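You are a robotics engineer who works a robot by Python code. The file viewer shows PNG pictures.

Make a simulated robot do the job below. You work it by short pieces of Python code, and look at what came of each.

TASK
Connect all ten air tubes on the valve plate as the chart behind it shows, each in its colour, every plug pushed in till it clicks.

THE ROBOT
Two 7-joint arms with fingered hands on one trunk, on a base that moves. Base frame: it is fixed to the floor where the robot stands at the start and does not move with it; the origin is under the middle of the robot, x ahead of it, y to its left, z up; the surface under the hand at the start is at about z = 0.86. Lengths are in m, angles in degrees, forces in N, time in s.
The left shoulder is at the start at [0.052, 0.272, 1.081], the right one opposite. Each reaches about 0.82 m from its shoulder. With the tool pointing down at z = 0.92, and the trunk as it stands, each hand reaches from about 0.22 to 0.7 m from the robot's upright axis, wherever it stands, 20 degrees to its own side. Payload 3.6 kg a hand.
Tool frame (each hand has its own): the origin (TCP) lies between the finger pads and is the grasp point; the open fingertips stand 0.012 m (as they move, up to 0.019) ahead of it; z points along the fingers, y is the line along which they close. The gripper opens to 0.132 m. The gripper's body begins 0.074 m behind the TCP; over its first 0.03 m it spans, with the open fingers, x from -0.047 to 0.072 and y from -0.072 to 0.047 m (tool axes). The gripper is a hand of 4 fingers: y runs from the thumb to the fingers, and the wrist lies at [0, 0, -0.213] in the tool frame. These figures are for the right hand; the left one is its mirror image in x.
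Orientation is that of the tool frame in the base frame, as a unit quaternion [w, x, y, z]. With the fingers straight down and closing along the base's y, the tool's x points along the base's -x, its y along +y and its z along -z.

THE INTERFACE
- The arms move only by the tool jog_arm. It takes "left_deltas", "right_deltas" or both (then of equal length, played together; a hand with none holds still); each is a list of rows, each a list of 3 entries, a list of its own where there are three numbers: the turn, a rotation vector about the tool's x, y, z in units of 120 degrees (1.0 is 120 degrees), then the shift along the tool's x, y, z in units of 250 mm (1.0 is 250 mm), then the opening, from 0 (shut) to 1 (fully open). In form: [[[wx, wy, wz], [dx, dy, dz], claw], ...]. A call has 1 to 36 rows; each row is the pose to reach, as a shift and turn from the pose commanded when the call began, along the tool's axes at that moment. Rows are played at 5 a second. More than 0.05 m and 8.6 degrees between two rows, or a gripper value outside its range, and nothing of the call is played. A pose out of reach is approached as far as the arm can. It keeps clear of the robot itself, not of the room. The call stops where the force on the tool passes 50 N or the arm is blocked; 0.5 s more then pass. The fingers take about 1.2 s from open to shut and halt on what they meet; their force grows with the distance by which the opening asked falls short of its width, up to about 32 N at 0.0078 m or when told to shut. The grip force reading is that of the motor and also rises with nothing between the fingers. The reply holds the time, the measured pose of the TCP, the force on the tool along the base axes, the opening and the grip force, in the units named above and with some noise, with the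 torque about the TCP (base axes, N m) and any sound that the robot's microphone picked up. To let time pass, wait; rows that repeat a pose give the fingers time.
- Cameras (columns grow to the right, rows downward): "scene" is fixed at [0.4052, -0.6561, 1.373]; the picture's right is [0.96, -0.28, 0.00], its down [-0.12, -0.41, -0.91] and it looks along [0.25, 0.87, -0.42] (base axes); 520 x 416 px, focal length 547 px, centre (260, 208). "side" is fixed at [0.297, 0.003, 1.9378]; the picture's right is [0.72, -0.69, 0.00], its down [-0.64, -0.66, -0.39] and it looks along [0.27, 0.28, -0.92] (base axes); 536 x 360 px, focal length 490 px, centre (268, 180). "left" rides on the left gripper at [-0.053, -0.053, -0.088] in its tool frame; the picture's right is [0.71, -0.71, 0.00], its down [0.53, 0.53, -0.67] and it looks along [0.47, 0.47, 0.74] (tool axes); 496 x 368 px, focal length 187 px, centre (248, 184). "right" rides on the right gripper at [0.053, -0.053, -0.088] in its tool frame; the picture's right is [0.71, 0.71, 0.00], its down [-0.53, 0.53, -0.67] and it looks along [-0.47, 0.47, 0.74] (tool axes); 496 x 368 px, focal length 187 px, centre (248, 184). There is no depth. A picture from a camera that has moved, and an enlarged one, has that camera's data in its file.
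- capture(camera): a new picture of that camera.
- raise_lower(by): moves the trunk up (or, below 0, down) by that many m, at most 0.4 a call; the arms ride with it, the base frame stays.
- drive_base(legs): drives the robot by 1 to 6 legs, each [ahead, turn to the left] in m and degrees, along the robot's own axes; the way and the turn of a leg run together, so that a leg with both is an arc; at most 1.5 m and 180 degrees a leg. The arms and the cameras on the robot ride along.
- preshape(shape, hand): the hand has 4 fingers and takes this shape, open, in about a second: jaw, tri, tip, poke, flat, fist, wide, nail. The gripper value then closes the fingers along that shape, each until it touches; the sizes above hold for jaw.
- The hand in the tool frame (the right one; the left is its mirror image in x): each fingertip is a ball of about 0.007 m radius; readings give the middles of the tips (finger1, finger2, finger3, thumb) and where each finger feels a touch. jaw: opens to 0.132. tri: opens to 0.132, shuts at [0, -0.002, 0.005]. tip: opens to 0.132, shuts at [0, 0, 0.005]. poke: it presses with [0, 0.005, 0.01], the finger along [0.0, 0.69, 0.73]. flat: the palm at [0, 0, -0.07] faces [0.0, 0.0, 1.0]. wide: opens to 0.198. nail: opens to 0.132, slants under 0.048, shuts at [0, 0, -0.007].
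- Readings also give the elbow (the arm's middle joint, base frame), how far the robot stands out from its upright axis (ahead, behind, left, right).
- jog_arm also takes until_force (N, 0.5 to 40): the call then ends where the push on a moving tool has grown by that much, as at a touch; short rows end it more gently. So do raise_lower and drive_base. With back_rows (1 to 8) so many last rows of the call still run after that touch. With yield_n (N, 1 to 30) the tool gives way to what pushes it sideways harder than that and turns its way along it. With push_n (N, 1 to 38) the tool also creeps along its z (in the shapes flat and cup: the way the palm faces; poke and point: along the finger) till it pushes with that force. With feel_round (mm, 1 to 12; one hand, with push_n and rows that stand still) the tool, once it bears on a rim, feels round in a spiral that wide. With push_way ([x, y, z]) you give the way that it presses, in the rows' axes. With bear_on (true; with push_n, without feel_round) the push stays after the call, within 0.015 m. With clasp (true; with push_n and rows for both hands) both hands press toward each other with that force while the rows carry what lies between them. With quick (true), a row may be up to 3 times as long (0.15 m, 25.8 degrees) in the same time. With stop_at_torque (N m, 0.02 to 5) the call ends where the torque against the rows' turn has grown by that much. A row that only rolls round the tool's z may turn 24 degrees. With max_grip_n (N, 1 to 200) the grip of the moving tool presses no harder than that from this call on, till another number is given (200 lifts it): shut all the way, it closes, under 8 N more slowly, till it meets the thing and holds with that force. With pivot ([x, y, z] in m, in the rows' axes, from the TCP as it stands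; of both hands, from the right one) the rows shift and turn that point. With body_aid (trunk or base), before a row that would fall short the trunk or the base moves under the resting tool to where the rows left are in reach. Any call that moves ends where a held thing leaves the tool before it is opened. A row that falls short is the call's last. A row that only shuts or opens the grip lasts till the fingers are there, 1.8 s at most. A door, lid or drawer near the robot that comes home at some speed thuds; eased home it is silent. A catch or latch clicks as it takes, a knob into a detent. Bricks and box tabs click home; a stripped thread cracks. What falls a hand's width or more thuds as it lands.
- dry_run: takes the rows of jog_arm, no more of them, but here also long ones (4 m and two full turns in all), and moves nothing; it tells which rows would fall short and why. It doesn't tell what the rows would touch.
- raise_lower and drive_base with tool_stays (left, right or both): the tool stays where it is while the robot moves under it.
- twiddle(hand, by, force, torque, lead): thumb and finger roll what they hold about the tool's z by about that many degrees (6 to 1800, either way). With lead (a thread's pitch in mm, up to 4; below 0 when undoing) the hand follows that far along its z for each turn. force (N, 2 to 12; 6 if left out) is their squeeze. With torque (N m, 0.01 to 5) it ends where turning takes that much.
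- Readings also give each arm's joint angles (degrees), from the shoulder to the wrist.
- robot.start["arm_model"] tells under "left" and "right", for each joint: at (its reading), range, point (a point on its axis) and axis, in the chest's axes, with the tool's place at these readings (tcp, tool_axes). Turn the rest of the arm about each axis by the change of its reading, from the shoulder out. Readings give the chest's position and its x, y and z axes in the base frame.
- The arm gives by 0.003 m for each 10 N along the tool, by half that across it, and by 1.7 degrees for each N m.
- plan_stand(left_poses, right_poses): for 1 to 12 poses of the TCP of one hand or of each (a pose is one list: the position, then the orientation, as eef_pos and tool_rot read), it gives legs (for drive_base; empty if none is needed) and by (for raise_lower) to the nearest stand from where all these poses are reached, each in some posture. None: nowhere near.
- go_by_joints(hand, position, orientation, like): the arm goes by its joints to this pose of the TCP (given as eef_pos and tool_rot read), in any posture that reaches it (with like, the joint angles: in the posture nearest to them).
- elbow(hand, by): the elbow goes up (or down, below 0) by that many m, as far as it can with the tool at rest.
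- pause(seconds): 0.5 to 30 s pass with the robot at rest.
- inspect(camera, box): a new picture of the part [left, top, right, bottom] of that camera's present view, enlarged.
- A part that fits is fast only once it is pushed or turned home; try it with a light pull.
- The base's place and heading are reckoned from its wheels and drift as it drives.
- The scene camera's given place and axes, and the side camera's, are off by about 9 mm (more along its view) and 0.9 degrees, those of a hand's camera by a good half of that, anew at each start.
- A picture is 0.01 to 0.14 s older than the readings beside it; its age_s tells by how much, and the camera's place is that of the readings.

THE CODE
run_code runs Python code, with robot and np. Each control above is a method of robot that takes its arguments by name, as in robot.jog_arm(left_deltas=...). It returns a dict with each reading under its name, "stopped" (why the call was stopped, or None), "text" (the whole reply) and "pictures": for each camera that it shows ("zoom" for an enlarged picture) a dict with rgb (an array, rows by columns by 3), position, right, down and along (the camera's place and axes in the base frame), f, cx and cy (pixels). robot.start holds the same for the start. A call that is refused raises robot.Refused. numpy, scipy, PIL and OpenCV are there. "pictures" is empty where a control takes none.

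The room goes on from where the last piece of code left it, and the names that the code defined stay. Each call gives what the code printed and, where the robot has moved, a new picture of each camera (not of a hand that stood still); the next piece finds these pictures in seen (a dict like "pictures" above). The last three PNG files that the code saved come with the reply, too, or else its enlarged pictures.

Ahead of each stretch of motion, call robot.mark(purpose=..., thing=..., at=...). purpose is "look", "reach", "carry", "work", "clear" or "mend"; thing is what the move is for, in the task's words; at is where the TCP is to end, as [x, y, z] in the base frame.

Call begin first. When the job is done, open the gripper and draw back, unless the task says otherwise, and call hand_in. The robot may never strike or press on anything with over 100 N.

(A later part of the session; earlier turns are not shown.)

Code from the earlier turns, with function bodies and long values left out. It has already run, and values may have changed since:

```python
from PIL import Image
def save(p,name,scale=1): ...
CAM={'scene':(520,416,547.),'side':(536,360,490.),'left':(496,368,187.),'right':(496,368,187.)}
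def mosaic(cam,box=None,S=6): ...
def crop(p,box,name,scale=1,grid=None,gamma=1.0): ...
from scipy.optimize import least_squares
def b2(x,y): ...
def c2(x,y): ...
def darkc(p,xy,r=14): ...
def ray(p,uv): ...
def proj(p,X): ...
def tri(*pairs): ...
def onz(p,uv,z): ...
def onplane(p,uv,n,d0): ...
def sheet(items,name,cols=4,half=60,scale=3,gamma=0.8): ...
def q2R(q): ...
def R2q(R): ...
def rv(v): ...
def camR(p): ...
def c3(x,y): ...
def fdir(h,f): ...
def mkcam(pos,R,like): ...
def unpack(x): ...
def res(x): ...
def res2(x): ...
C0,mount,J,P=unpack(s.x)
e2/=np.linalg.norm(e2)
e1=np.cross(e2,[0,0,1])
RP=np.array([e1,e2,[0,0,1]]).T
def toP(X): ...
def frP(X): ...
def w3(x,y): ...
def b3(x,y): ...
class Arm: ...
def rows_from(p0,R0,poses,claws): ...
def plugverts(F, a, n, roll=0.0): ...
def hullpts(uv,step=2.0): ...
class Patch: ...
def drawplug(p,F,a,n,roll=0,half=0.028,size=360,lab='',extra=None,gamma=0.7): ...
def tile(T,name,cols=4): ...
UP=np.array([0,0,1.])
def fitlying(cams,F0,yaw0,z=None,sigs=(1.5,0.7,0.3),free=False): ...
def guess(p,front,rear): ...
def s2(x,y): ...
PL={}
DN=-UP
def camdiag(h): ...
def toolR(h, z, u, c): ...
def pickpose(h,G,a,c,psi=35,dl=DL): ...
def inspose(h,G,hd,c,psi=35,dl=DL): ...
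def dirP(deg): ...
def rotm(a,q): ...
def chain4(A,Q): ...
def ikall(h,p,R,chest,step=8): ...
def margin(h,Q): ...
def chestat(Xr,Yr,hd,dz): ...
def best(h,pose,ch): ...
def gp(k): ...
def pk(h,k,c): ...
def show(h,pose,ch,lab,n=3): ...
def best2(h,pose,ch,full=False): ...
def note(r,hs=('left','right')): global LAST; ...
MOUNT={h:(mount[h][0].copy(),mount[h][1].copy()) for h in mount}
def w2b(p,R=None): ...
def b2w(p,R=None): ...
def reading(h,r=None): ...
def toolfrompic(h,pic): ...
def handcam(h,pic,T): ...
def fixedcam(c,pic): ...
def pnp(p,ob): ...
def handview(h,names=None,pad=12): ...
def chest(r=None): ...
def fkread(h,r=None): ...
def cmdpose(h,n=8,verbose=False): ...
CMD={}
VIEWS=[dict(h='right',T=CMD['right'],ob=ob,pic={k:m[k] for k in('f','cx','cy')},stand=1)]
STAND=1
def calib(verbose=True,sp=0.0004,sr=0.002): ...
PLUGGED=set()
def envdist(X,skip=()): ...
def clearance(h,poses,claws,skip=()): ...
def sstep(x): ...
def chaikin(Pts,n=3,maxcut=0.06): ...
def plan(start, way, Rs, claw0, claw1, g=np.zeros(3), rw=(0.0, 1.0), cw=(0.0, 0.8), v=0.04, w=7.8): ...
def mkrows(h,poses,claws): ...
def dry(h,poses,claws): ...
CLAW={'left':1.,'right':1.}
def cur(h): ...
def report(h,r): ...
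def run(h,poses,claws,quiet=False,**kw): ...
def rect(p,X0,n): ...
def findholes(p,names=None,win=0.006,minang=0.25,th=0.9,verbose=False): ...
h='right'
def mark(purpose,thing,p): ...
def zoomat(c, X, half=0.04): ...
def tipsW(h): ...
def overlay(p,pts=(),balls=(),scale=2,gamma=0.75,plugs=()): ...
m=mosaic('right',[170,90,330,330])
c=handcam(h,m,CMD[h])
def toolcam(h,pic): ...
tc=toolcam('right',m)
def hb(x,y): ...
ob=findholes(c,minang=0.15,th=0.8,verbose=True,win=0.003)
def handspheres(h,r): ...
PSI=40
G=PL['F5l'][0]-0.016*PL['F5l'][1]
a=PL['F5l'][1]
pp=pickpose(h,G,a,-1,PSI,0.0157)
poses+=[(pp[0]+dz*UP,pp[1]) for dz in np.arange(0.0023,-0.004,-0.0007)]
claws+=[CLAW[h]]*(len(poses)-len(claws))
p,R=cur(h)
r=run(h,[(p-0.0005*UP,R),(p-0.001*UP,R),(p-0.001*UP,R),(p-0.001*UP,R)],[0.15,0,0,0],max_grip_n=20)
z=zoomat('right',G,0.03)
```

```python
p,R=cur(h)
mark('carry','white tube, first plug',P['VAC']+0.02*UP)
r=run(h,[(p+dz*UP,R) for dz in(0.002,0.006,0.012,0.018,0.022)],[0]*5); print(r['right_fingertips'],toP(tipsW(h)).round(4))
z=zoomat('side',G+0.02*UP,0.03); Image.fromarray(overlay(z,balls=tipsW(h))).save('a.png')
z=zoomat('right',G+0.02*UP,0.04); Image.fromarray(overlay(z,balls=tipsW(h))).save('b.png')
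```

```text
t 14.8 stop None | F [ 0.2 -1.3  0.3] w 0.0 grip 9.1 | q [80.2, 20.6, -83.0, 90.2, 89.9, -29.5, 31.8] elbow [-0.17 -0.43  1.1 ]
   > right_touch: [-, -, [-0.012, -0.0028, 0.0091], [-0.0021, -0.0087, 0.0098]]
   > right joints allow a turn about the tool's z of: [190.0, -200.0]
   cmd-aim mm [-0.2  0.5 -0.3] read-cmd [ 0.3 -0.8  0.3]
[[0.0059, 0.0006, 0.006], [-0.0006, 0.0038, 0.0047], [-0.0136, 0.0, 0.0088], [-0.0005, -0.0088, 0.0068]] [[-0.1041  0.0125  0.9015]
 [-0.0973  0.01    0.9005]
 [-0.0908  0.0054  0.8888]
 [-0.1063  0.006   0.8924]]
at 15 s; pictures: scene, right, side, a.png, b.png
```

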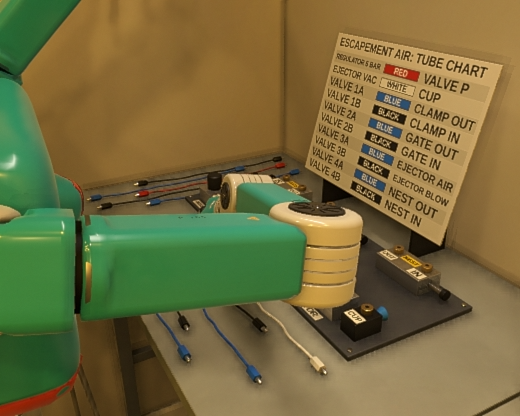

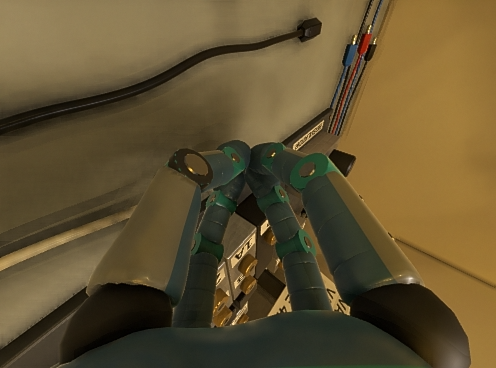

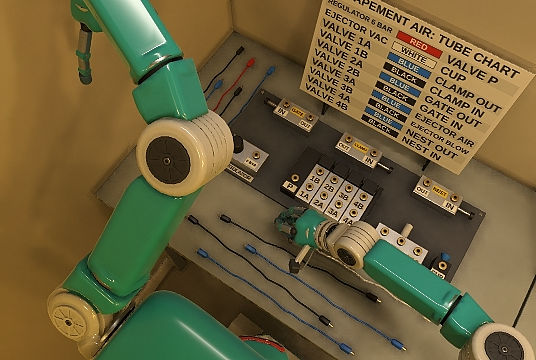

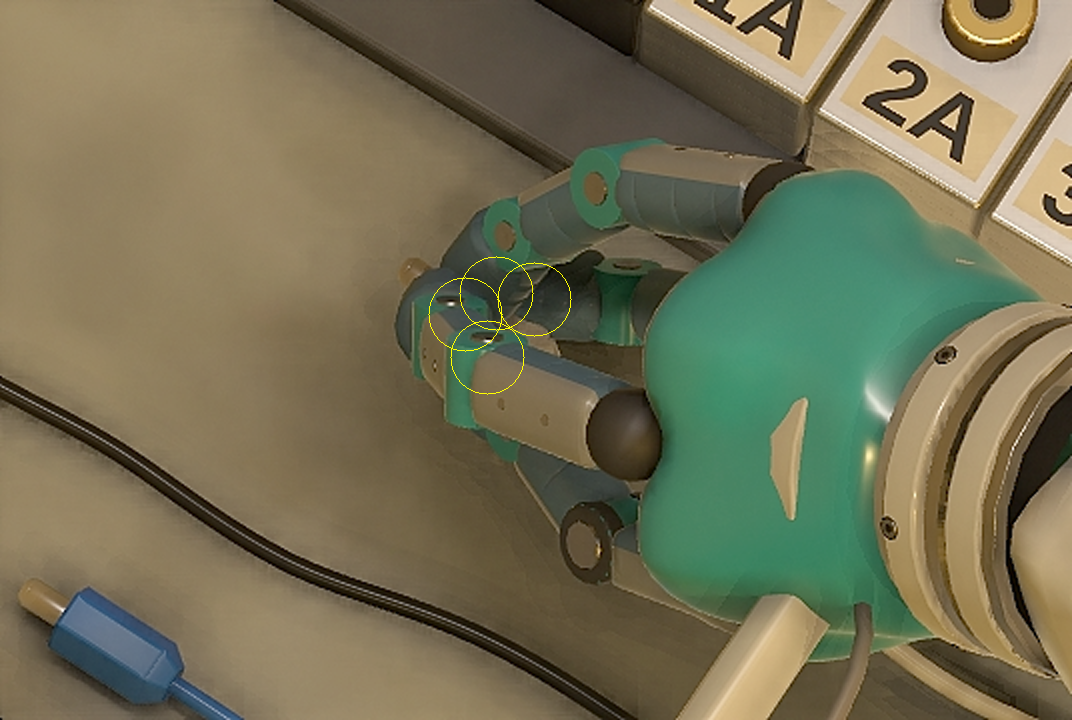

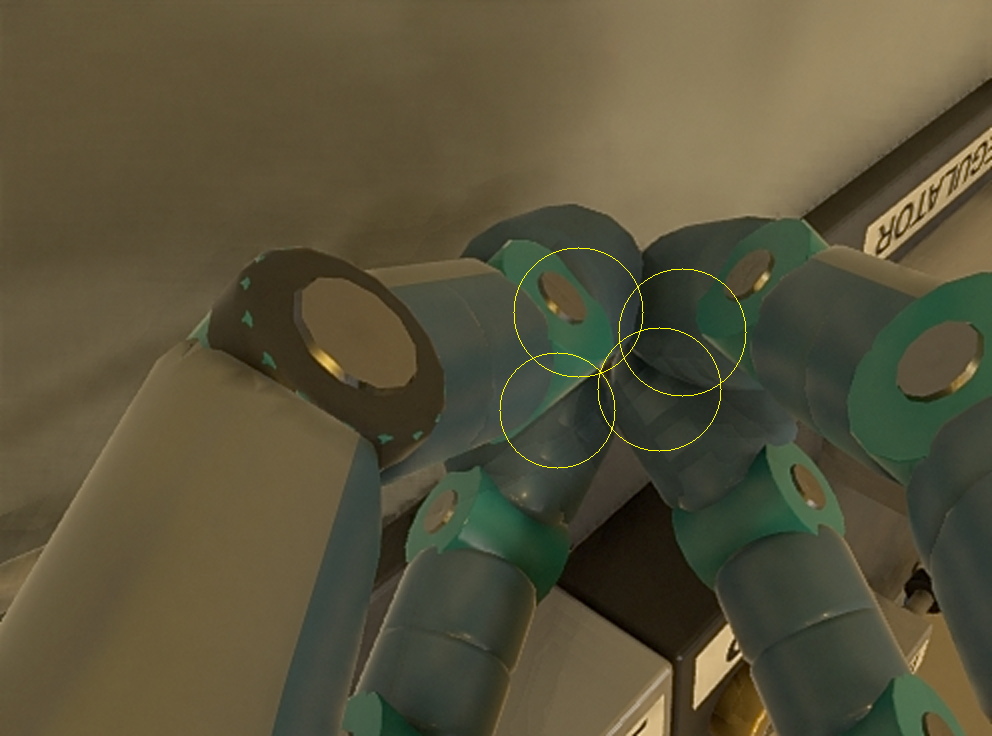

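```python
def uvz(h,c):
    # u, v, z of the grasp in tool axes
    cd=camdiag(h); Z=np.array([0,0,1.]); u={0:cd,1:-np.cross(Z,cd),-1:np.cross(Z,cd)}[c]
    return u,np.cross(Z,u),Z
p,R=cur(h); u_,v_,z_=uvz(h,-1); print(R@u_@RP,R@v_@RP)
g=-0.009*u_+0.007*z_
R1=inspose(h,P['VAC'],dirP(180),-1,PSI)[1]
poses,claws=plan(cur(h),[frP([-0.10,-0.02,0.93]),frP([-0.09,-0.14,0.935])],R1,0,0,g=g,rw=(0.1,1),v=0.03,w=7)
print(len(poses),clearance(h,poses,claws),dry(h,poses,claws))
r=run(h,poses,claws); print(r['right_fingertips'])
```

```text
[0.00619351 0.64300683 0.7658354 ] [ 9.99957631e-01 -9.19806424e-03 -3.64084268e-04]
21 clear every row is in reach
t 19.4 stop None | F [ 0.1 -0.1 -0.4] w 0.0 grip 9.4 | q [117.6, 16.7, -106.8, 116.2, 60.8, -70.0, -3.5] elbow [-0.19 -0.35  1.29]
   > right_touch: [-, -, [-0.0117, -0.0031, 0.01], [-0.0029, -0.0091, 0.0114]]
   > right joints allow a turn about the tool's z of: [220.0, -50.0]
   cmd-aim mm [ 0.2 -0.3  0. ] read-cmd [0.6 0.7 0.1]
[[0.0059, 0.0006, 0.006], [-0.0006, 0.0038, 0.0047], [-0.0136, 0.0, 0.0088], [-0.0005, -0.0088, 0.0068]]
at 19 s; pictures: scene, right, side
```

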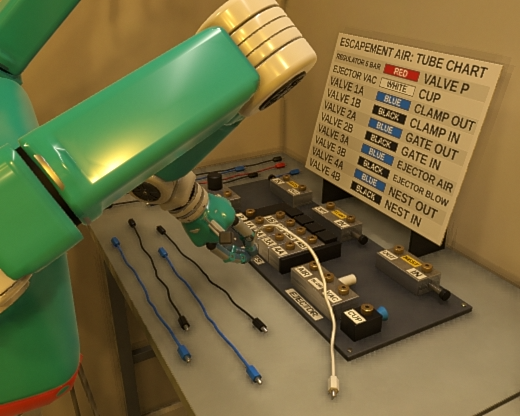

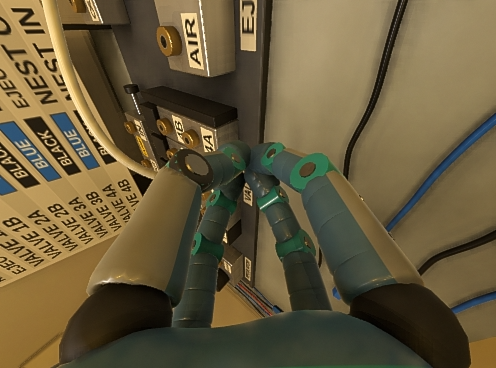

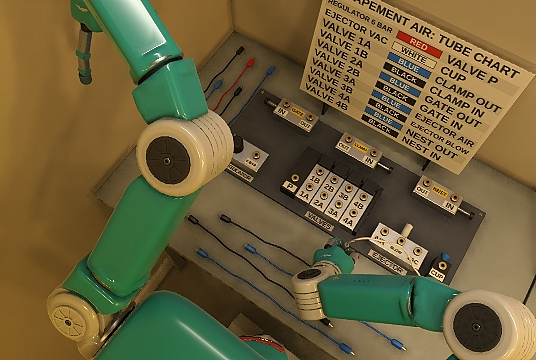

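```python
p,R=cur(h); Gw=p+R@g
z=zoomat('scene',Gw,0.03); Image.fromarray(overlay(z,balls=tipsW(h))).save('a.png')
z2=zoomat('side',Gw,0.03); Image.fromarray(overlay(z2,balls=tipsW(h))).save('b.png')
z3=zoomat('scene',frP([-0.08,-0.27,0.92]),0.11); Image.fromarray(overlay(z3)).save('c.png')
print(toP(Gw))
```

```text
[-0.08977553 -0.14025605  0.93503042]
at 19 s; pictures: a.png, b.png, c.png
```

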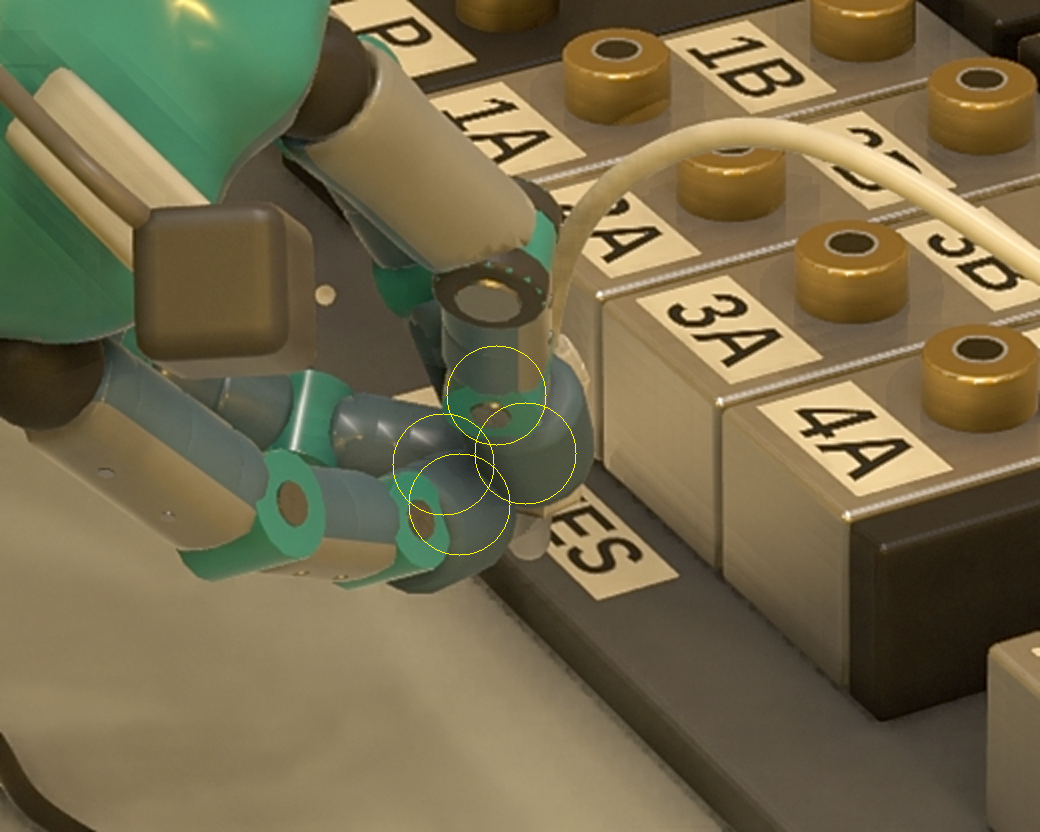

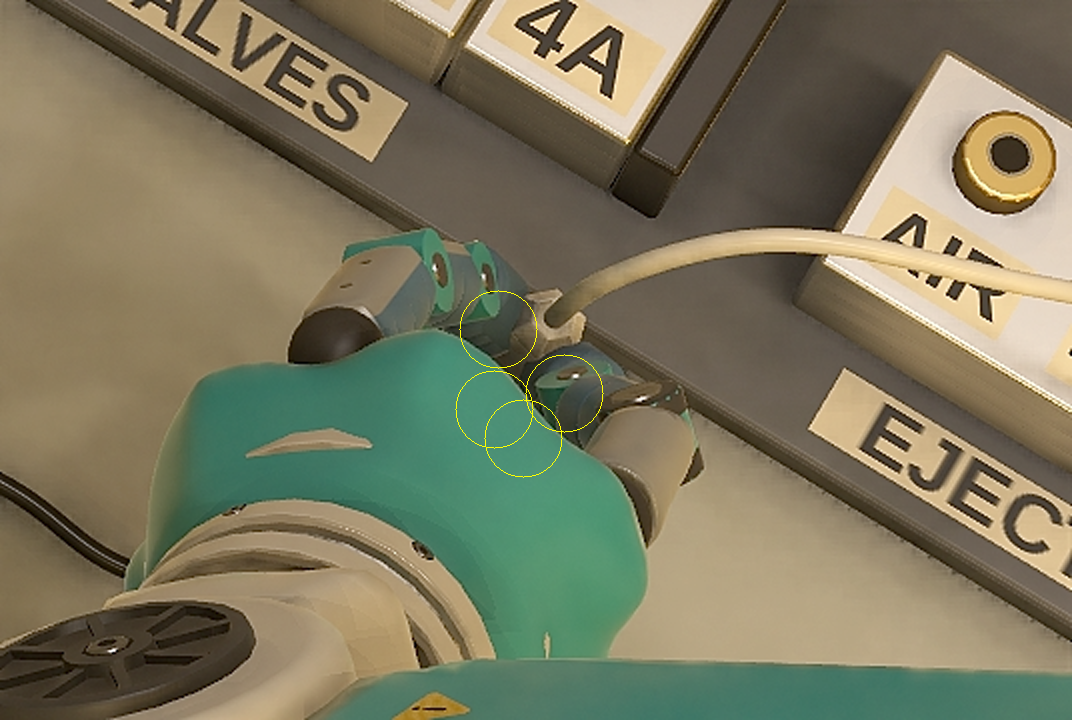

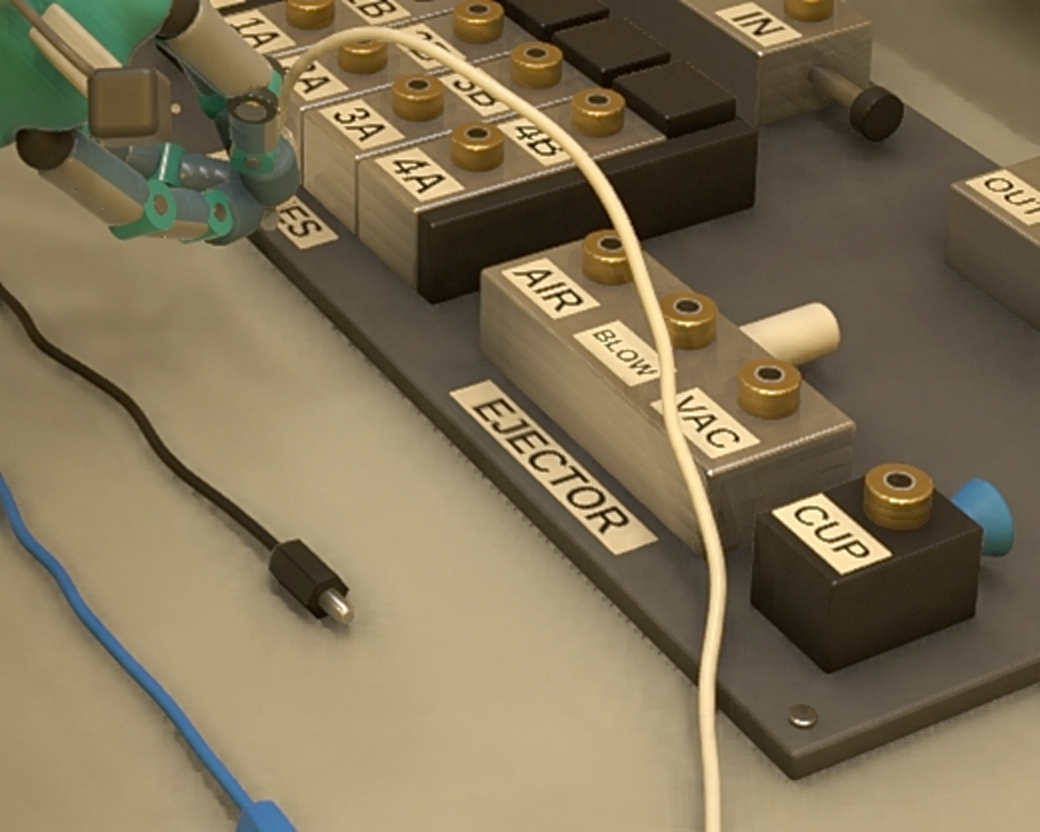

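```python
Xr,e=tri((z,(543/2,352/2)),(z2,(553/2,320/2))); print('rear',toP(Xr),e)
o,d=ray(z,(528/2,549/2))
# the pin tip lies 34 mm from the rear end
b=d@(o-Xr); cc=(o-Xr)@(o-Xr)-0.034**2; 
for t in(-b-np.sqrt(b*b-cc),-b+np.sqrt(b*b-cc)):
    Xt=o+t*d; print('tip',toP(Xt),((Xt-Xr)/0.034@RP).round(2))
print(toP(tipsW(h)).round(4))
print([toP(p+R@np.array(t)).round(4) for t in LAST['right_touch'] if not isinstance(t,str)] if isinstance(LAST['right_touch'],list) else LAST['right_touch'])
za=zoomat('scene',Gw,0.005); crop(za,[160,100,400,340],'a.png',5,50,0.7)
zb=zoomat('side',Gw,0.005); crop(zb,[170,70,370,270],'b.png',5,50,0.7)
```

```text
rear [-0.08450839 -0.13798843  0.9434768 ] 0.00011661079206010093
tip [-0.10113789 -0.16491043  0.93104033] [-0.49 -0.79 -0.37]
tip [-0.08509767 -0.13313844  0.90982966] [-0.02  0.14 -0.99]
[[-0.1008 -0.144   0.9271]
 [-0.0999 -0.1371  0.9296]
 [-0.0881 -0.1306  0.9341]
 [-0.0918 -0.1461  0.9336]]
Traceback (most recent call last):
  File "code31", line 9, in <module>
    print([toP(p+R@np.array(t)).round(4) for t in LAST['right_touch'] if not isinstance(t,str)] if isinstance(LAST['right_touch'],list) else LAST['right_touch'])
                 ~^~~~~~~~~~~~
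ValueError: matmul: Input operand 1 does not have enough dimensions (has 0, gufunc core with signature (n?,k),(k,m?)->(n?,m?) requires 1)
at 19 s; pictures: none, as the robot has not moved
```

```python
za=zoomat('scene',Gw+0.004*e1-0.005*UP,0.005); zb=zoomat('side',Gw+0.004*e1,0.005)
def plugfrom(Xr,Xt):
    a=(Xt-Xr)/np.linalg.norm(Xt-Xr); n=-e1+a*(a@e1); return Xr+0.024*a,a,n/np.linalg.norm(n)
pl=plugfrom(Xr,Xt)
tile([drawplug(za,*pl,0.4,half=0.022,size=700),drawplug(zb,*pl,0.4,half=0.022,size=700)],'a.png',2)
```

```text
at 19 s; pictures: a.png
```

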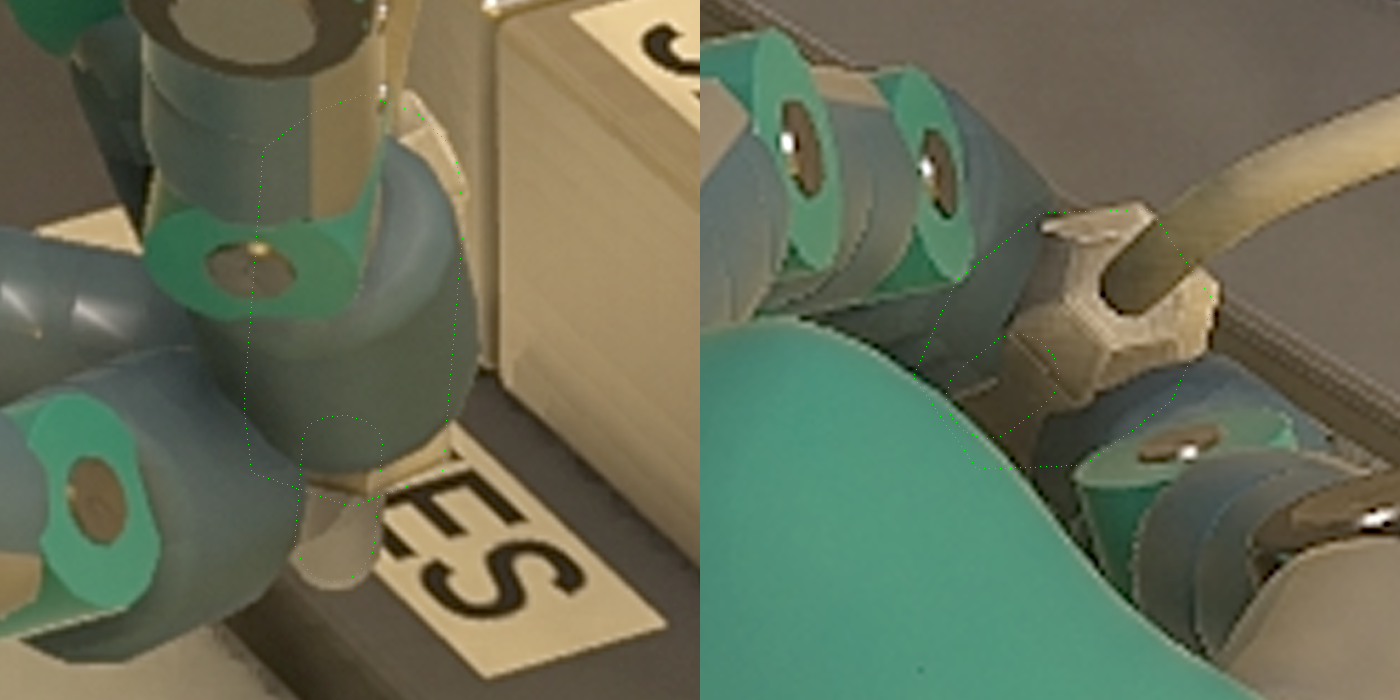

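```python
def unzoom(p,pl,xy,half=0.022,size=700):
    c=proj(p,pl[0]-0.007*pl[1]); r=half*p['f']/((pl[0]-p['position'])@p['along']); return c+(np.array(xy,float)%size+0.5-size/2)*2*r/size
def fitclicks(clicks,pl0,prior=None):
    F0,a0,n0=pl0[:3]
    def pose(x): Rr=rv(x[3:6]); return F0+x[:3],Rr@a0,Rr@n0
    def f(x):
        F,a,n=pose(x); b,pin=plugverts(F,a,n); r=[]
        for p,kind,uv in clicks:
            X={'front':b[:6],'sh':b[6:12],'rear':b[12:],'tip':[F+0.0092*a],'rearc':[F-0.0245*a],'frontc':[F]}[kind]
            d=proj(p,np.array(X))-uv; d=d[np.linalg.norm(d,axis=1).argmin()]; r+=list(d*((F-p['position'])@p['along'])/p['f']/0.0003)
        if prior is not None: r+=list(np.cross(a,prior[0])/prior[1])
        return np.array(r)
    best=min((least_squares(f,np.r_[np.zeros(3),a0*ro],x_scale=[.001]*3+[.05]*3) for ro in np.arange(0,1.04,0.17)),key=lambda s:s.cost)
    J=best.jac; Cv=np.linalg.pinv(J.T@J); F,a,n=pose(best.x)
    Jt=np.c_[np.eye(3),-np.array([[0,-a[2],a[1]],[a[2],0,-a[0]],[-a[1],a[0],0]])*0.01]
    print('res',(best.fun*0.3).round(1),'tip sd mm',(np.sqrt(np.diag(RP.T@Jt@Cv@Jt.T@RP))*1000).round(1))
    return F,a,n
cl=[(za,k,unzoom(za,pl,xy)) for k,xy in[('tip',(334,560)),('front',(368,498)),('front',(453,455)),('rear',(413,92))]]+[(zb,k,unzoom(zb,pl,xy)) for k,xy in[('rearc',(1132,285)),('sh',(1141,203)),('sh',(1219,283)),('sh',(1085,402)),('sh',(1010,325)),('sh',(1043,215))]]
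pl2=fitclicks(cl,pl); print(toP(pl2[0]+0.01*pl2[1]),(pl2[1]@RP).round(3))
tile([drawplug(za,*pl2,0,half=0.022,size=700),drawplug(zb,*pl2,0,half=0.022,size=700)],'a.png',2)
```

```text
res [ 0.1 -0.2  0.1 -0.1 -0.2  0.3  0.1 -0.   0.  -0.1  0.2 -0.2  0.2  0.1
  0.1  0.2 -0.1 -0.2 -0.4  0.3] tip sd mm [0.3 0.7 0.3]
[-0.08599504 -0.1352919   0.91100907] [-0.05   0.084 -0.995]
at 19 s; pictures: a.png
```

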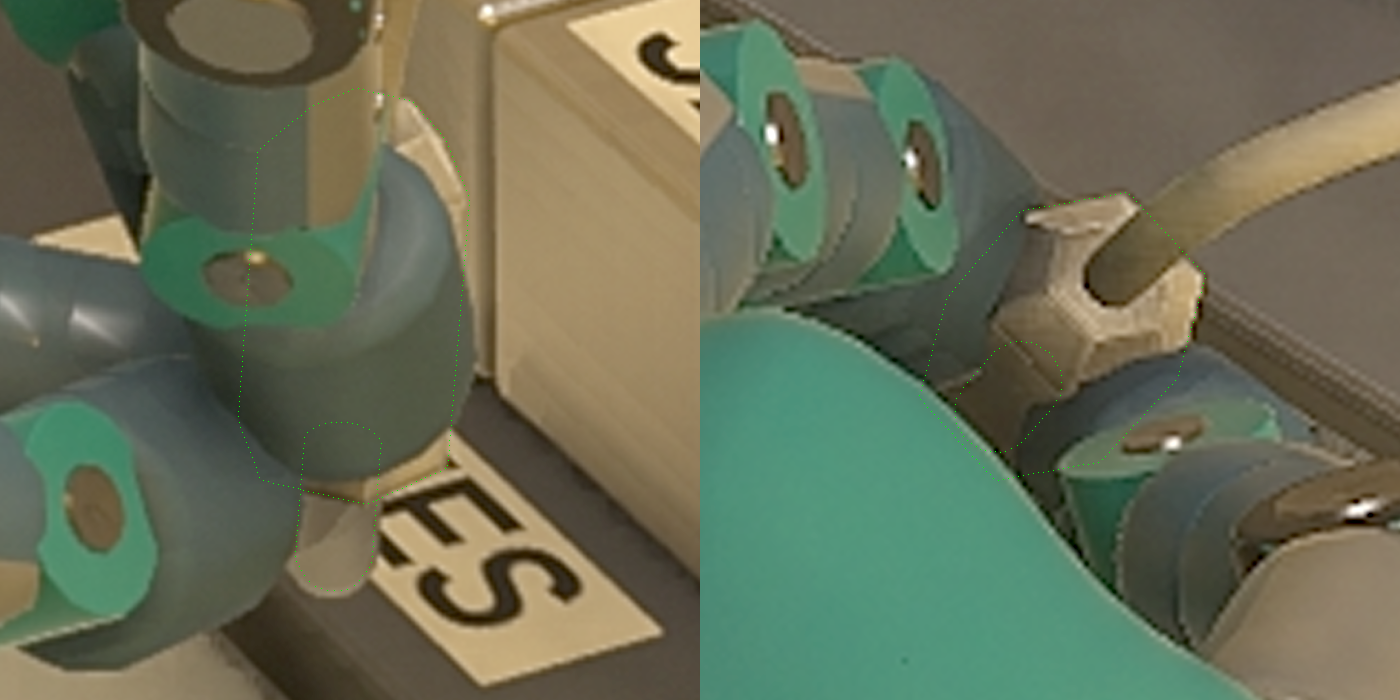

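```python
def sethold(h,pl):
    global HOLD; p,R=cur(h); HOLD=(R.T@(pl[0]+0.01*pl[1]-p),R.T@pl[1],R.T@pl[2])   # pin tip, axis, flat normal in tool axes
def held(h):
    p,R=cur(h); a=R@HOLD[1]; return p+R@HOLD[0]-0.01*a,a,R@HOLD[2]
def upright(R,at):
    a=R@at; c=np.cross(a,DN); s_=np.linalg.norm(c); return rv(c/max(s_,1e-9)*np.arctan2(s_,a@DN))@R
sethold(h,pl2); print(HOLD)
R1=upright(cur(h)[1],HOLD[1]); tgt=P['VAC']
poses,claws=plan(cur(h),[frP([-0.075,-0.165,0.93]),tgt+0.025*UP,tgt+0.004*UP],R1,0,0,g=HOLD[0],rw=(0,0.7),v=0.025,w=7)
print(len(poses),clearance(h,poses,claws),dry(h,poses,claws))
r=run(h,poses,claws); print(r['right_fingertips'])
pl=held(h); za=zoomat('scene',pl[0]-0.005*pl[1],0.005); zb=zoomat('side',pl[0]-0.005*pl[1],0.005)
def holering(k): return [P[k]+0.0033*(np.cos(t)*e1+np.sin(t)*e2) for t in np.arange(0,6.28,0.3)]
tile([drawplug(za,*pl,0,half=0.022,size=700,extra=holering('VAC')),drawplug(zb,*pl,0,half=0.022,size=700,extra=holering('VAC'))],'a.png',2)
```

```text
(array([-0.00098409,  0.00600794,  0.02783155]), array([0.42084022, 0.53817936, 0.73024412]), array([-0.58579311,  0.77587892, -0.23421855]))
9 tip 14 VAC@8, dip 19 block@8 every row is in reach
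t 21.7 stop None | F [ 0.3 -0.3 -0.2] w 0.0 grip 9.2 | q [115.4, 36.1, -119.8, 118.9, 49.0, -60.5, -14.6] elbow [-0.2  -0.46  1.3 ]
   > right_touch: [-, -, [-0.012, -0.0034, 0.0097], [-0.0032, -0.0101, 0.0124]]
   > right joints allow a turn about the tool's z of: [290.0, -190.0]
   cmd-aim mm [0.1 0.  0.3] read-cmd [ 0.2  1.5 -0.3]
[[0.0059, 0.0006, 0.006], [-0.0006, 0.0038, 0.0047], [-0.0136, 0.0, 0.0088], [-0.0005, -0.0088, 0.0068]]
at 22 s; pictures: scene, right, side, a.png
```

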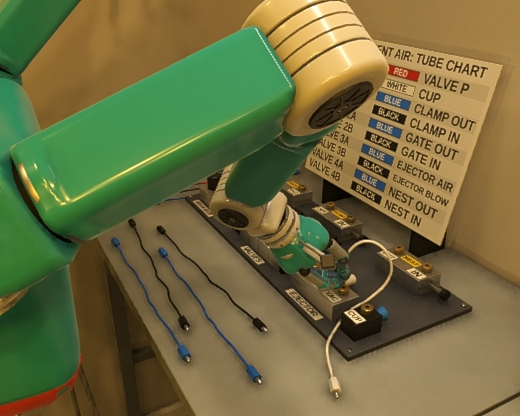

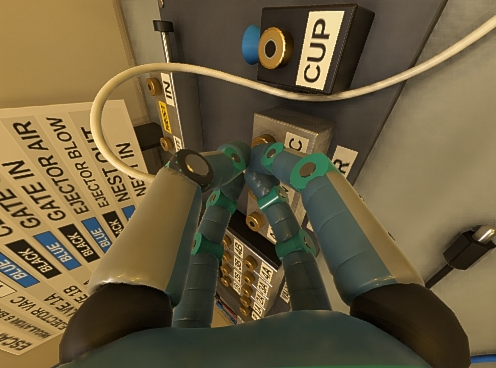

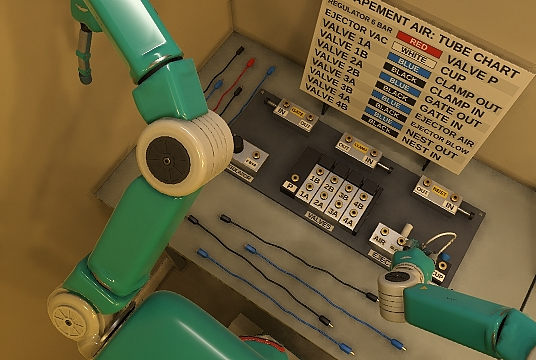

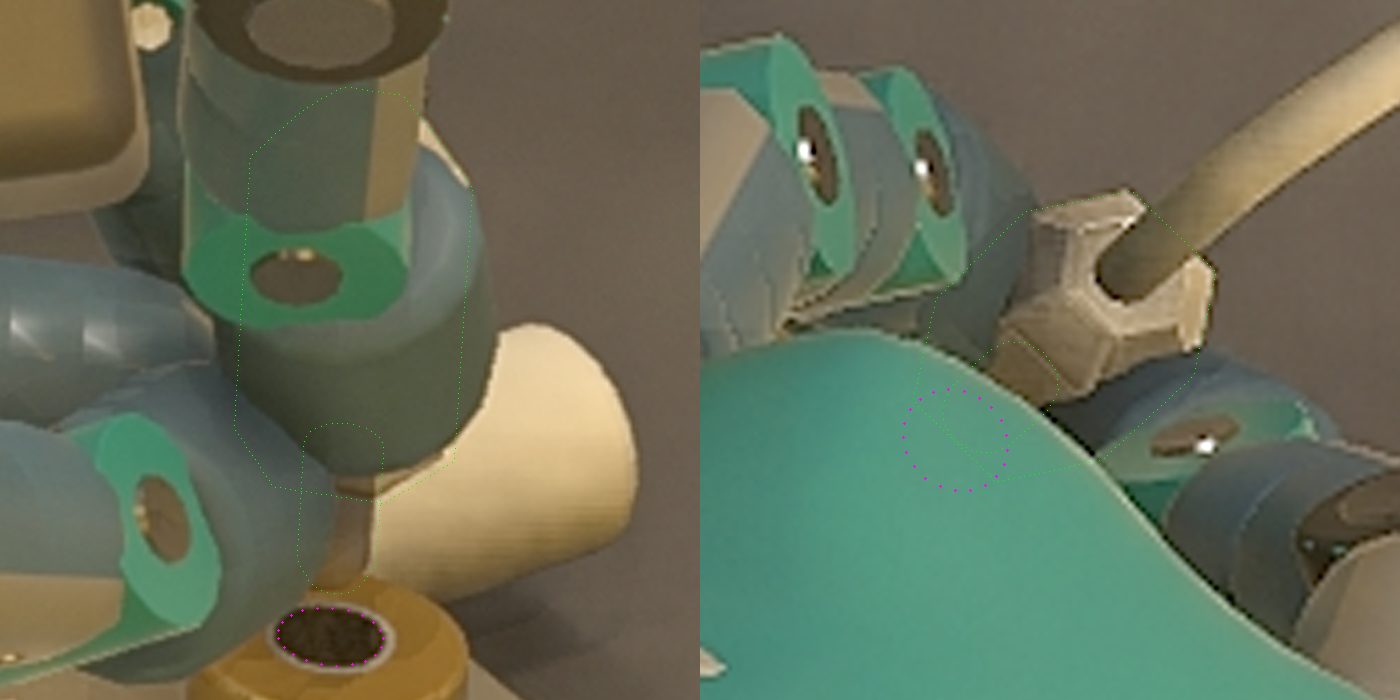

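```python
p,R=cur(h); p=p+0.0004*C0['scene']['right']
mark('work','white tube plug into EJECTOR VAC',p-0.014*UP)
poses=[(p-dz*UP,R) for dz in np.arange(0.001,0.0165,0.001)]
r=run(h,poses,[0]*len(poses),until_force=5); print(r['right_fingertips'],'tip depth',(P['VAC']-held(h)[0])[2]+0.01)
def lookat(h,k,name='a.png',pl=None):
    global za,zb,PLV
    pl=held(h) if pl is None else pl; PLV=pl; za=zoomat('scene',pl[0]-0.005*pl[1],0.005); zb=zoomat('side',pl[0]-0.005*pl[1],0.005)
    tile([drawplug(za,*pl,0,half=0.022,size=700,extra=holering(k)),drawplug(zb,*pl,0,half=0.022,size=700,extra=holering(k))],name,2)
lookat(h,'VAC')
```

```text
t 24.8 stop stopped in row 13 (right hand): the force on the tool changed by as much as was asked; the commanded pose now lies on the row's line, as far along as the tool got | F [0.9 1.3 0.8] w 0.0 grip 20.0 | q [113.9, 35.5, -120.1, 118.7, 46.9, -61.1, -13.5] elbow [-0.2  -0.46  1.29]
   > right_touch: [-, -, [-0.011, -0.0036, 0.0109], [-0.0024, -0.0085, 0.0108]]
   > right joints allow a turn about the tool's z of: [290.0, -190.0]
   > stopped in row 13 (right hand): the force on the tool changed by as much as was asked; the commanded pose now lies on the row's line, as far along as the tool got
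   cmd-aim mm [-0.1  0.2  6.7] read-cmd [0.5 0.3 1.1]
[[0.0074, -0.0002, 0.007], [-0.0002, -0.0015, 0.0021], [-0.0132, -0.0005, 0.0092], [-0.0001, -0.0101, 0.0064]] tip depth 0.004993311822048421
at 25 s; pictures: scene, right, side, a.png
```

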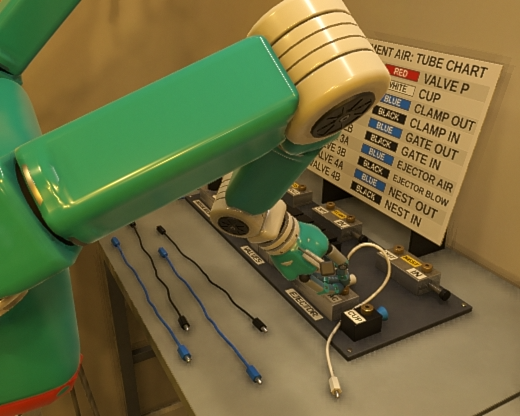

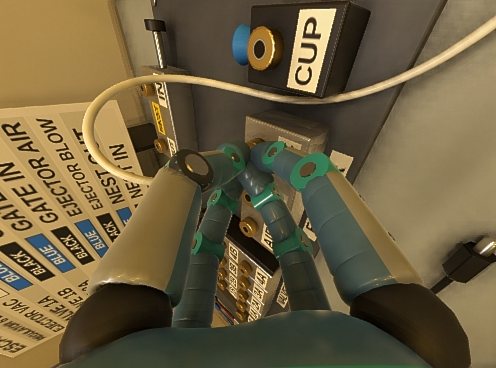

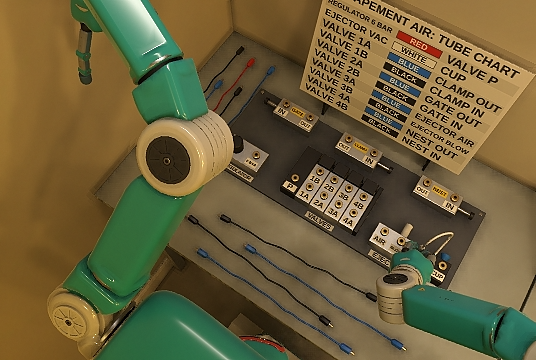

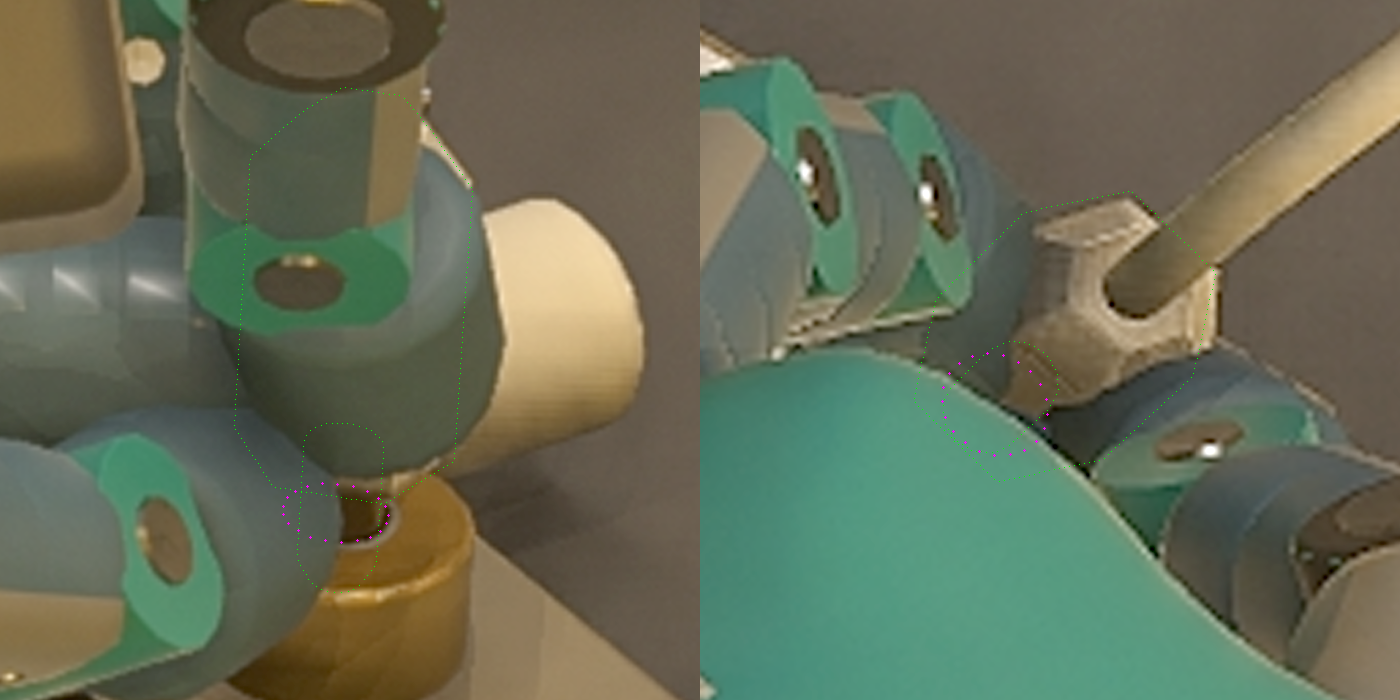

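```python
p,R=cur(h)
poses=[(p-dz*UP,R) for dz in np.arange(0.001,0.0095,0.001)]
r=run(h,poses,[0]*len(poses),until_force=22); print(r['right_fingertips'],'tip depth',(P['VAC']-held(h)[0])[2]+0.01)
lookat(h,'VAC',pl=(P['VAC'],DN,held(h)[2]))
```

```text
t 27.1 stop None | F [0.3 0.8 9.4] w 0.0 grip 20.3 | q [112.9, 35.0, -120.2, 118.4, 45.5, -61.8, -12.6] elbow [-0.19 -0.46  1.28]
   > right_touch: [-, -, [-0.0111, -0.0034, 0.011], [-0.0029, -0.0087, 0.0101]]
   > right joints allow a turn about the tool's z of: [290.0, -100.0]
   > heard: snap
   cmd-aim mm [ 0.1 -0.  -0.1] read-cmd [0.2 2.  5.4]
[[0.0074, -0.0002, 0.007], [0.0005, -0.0024, 0.0014], [-0.012, 0.0005, 0.009], [-0.0001, -0.0101, 0.0064]] tip depth 0.01406549804229428
at 28 s; pictures: scene, right, side, a.png
```

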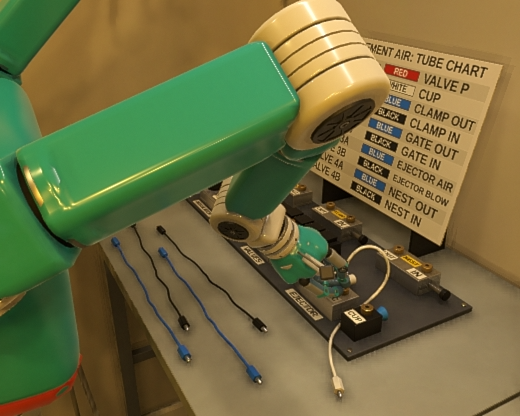

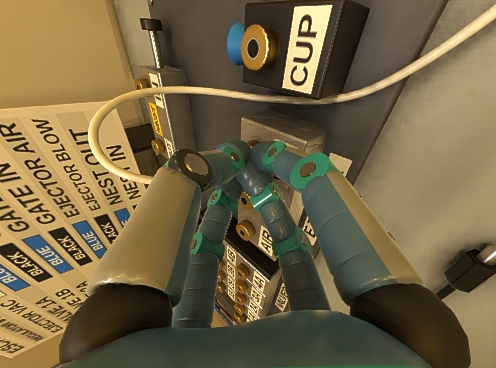

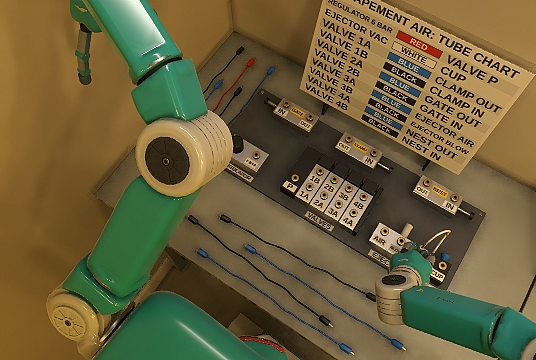

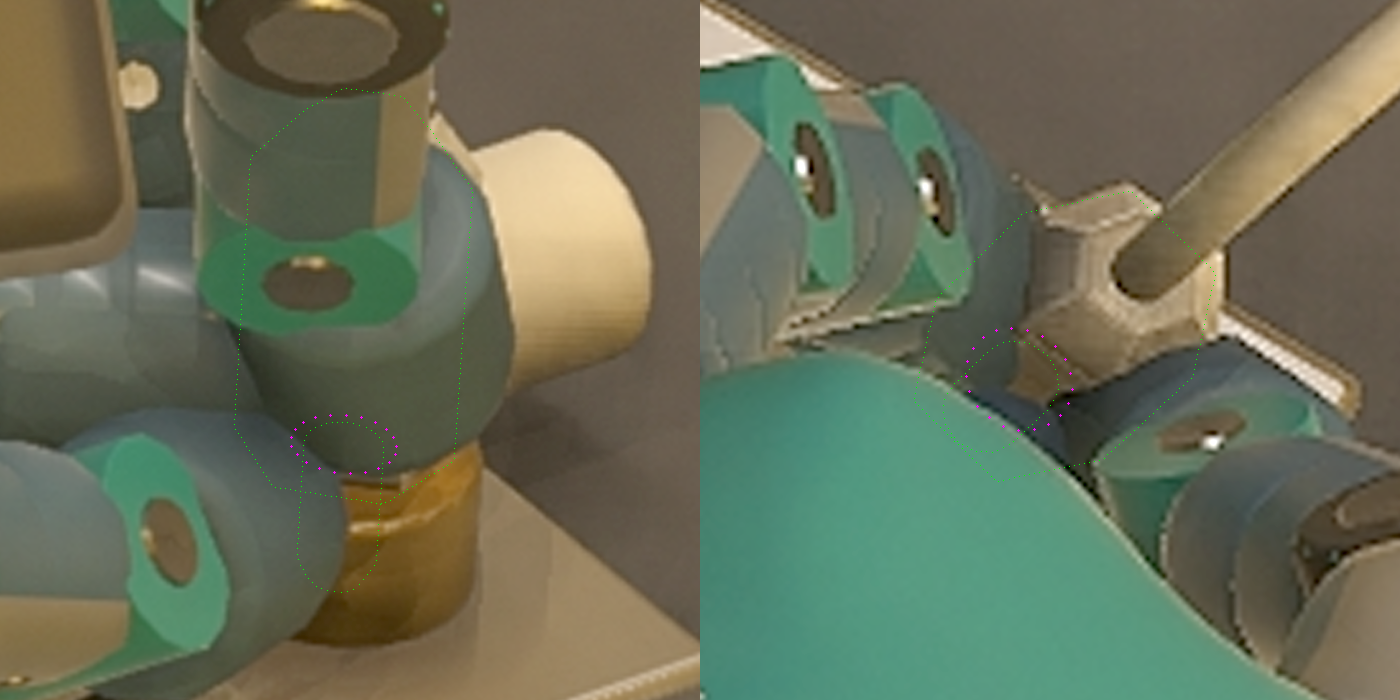

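```python
p,R=cur(h)
poses=[(p+dz*UP,R) for dz in(0.002,0.004,0.0055,0.0065,0.0065)]
r=run(h,poses,[0]*len(poses)); print(r['right_fingertips'],'tip depth',(P['VAC']-held(h)[0])[2]+0.01)
lookat(h,'VAC',pl=(P['VAC'],DN,held(h)[2]))
```

```text
t 29.8 stop None | F [ 1.8  3.  -3.8] w 0.0 grip 20.6 | q [113.3, 35.3, -120.1, 118.4, 46.6, -61.1, -13.4] elbow [-0.19 -0.46  1.29]
   > right_touch: [-, -, [-0.0109, -0.0025, 0.0112], [-0.0027, -0.0083, 0.0103]]
   > right joints allow a turn about the tool's z of: [290.0, -190.0]
   cmd-aim mm [-0.  -0.2 -0.2] read-cmd [-0.2  2.2 -0.7]
[[0.0074, -0.0002, 0.007], [0.0005, -0.0024, 0.0014], [-0.012, 0.0005, 0.009], [-0.0001, -0.0101, 0.0064]] tip depth 0.0077262302204671365
at 30 s; pictures: scene, side, a.png
```

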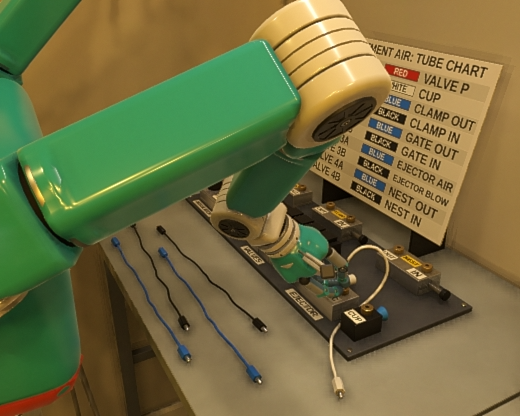

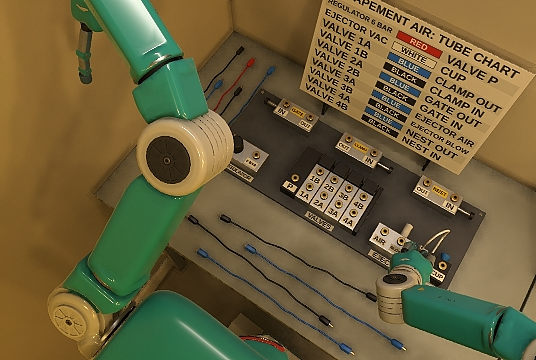

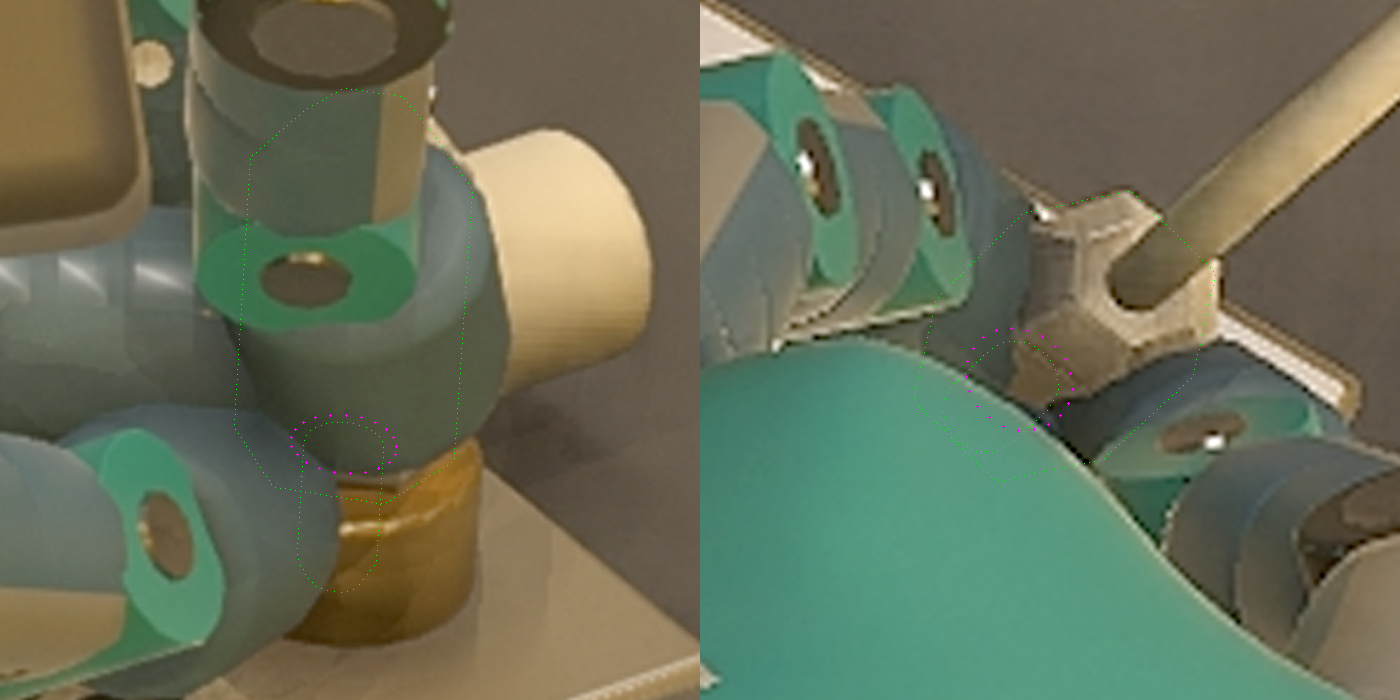

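```python
PLUGGED.add('VAC')
def locate(c,front,rear,others=(),free=False,name='a.png'):
    # front, rear: rough pixels (plain picture) of the plug's two ends in camera c
    W,H,f=CAM[c]; like=dict(f=f,cx=W/2,cy=H/2); base=fixedcam(c,like) if c in('scene','side') else handcam(c,like,CMD[c])
    F0,yw=guess(base,front,rear); F0=F0.copy(); return refine(F0,yw,(c,)+tuple(others),free,name)
def refine(F0,yw,cs,free=False,name='a.png',sigs=(2.0,1.0,0.5,0.3)):
    global ZC
    ZC=[zoomat(k,F0-0.007*np.array([np.cos(yw),np.sin(yw),0]),0.03) for k in cs]
    F,a,n,ro,sc=fitlying(ZC,F0,yw,sigs=sigs)
    if free: F,a,n,ro,sc=fitlying(ZC,F,np.arctan2(a[1],a[0]),sigs=(0.7,0.3),free=True)
    print('front',toP(F).round(4),'yaw',round(np.degrees(np.arctan2(a@e2,a@e1)),1),'pitch',round(np.degrees(np.arcsin(a[2])),1),'roll',round(np.degrees(ro),1),'score',round(sc,3))
    tile([drawplug(p,F,a,n,ro,half=0.03,size=500) for p in ZC],name,len(ZC)); return F,a
F,a=locate('scene',(338,391),(335,378),free=False)
z3=zoomat('scene',frP([-0.05,-0.35,0.89]),0.08); Image.fromarray(overlay(z3)).save('c.png')
for c_ in(-1,0,1):
    pp=pickpose(h,F-0.015*a+0.001*UP,a,c_,PSI,0.0157); print(c_,clearance(h,[pp],[0.235]),best2(h,w2b(*pp),chest(),True))
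```

```text
front [-0.1049 -0.4118  0.8662] yaw -114.6 pitch 0.0 roll 0.0 score 0.394
-1 tip 0 table@0, dip 0 table@0, pip 4 block@0, mid 5 table@0, palm 9 block@0, prox 16 block@0 (20, array([ 103,   24, -124,   83,  112,  -94, -139]), array([-0.17, -0.42,  1.22]))
0 tip 0 table@0, dip 0 table@0, pip 4 block@0, mid 5 table@0, palm 9 block@0, prox 16 block@0 (20, array([ 103,   24, -124,   83,  112,  -94,  -49]), array([-0.17, -0.42,  1.22]))
1 tip 0 table@0, dip 0 table@0, pip 4 block@0, mid 5 table@0, palm 9 block@0, prox 16 block@0 (20, array([ 103,   24, -124,   83,  112,  -94,   41]), array([-0.17, -0.42,  1.22]))
at 30 s; pictures: a.png, c.png
```

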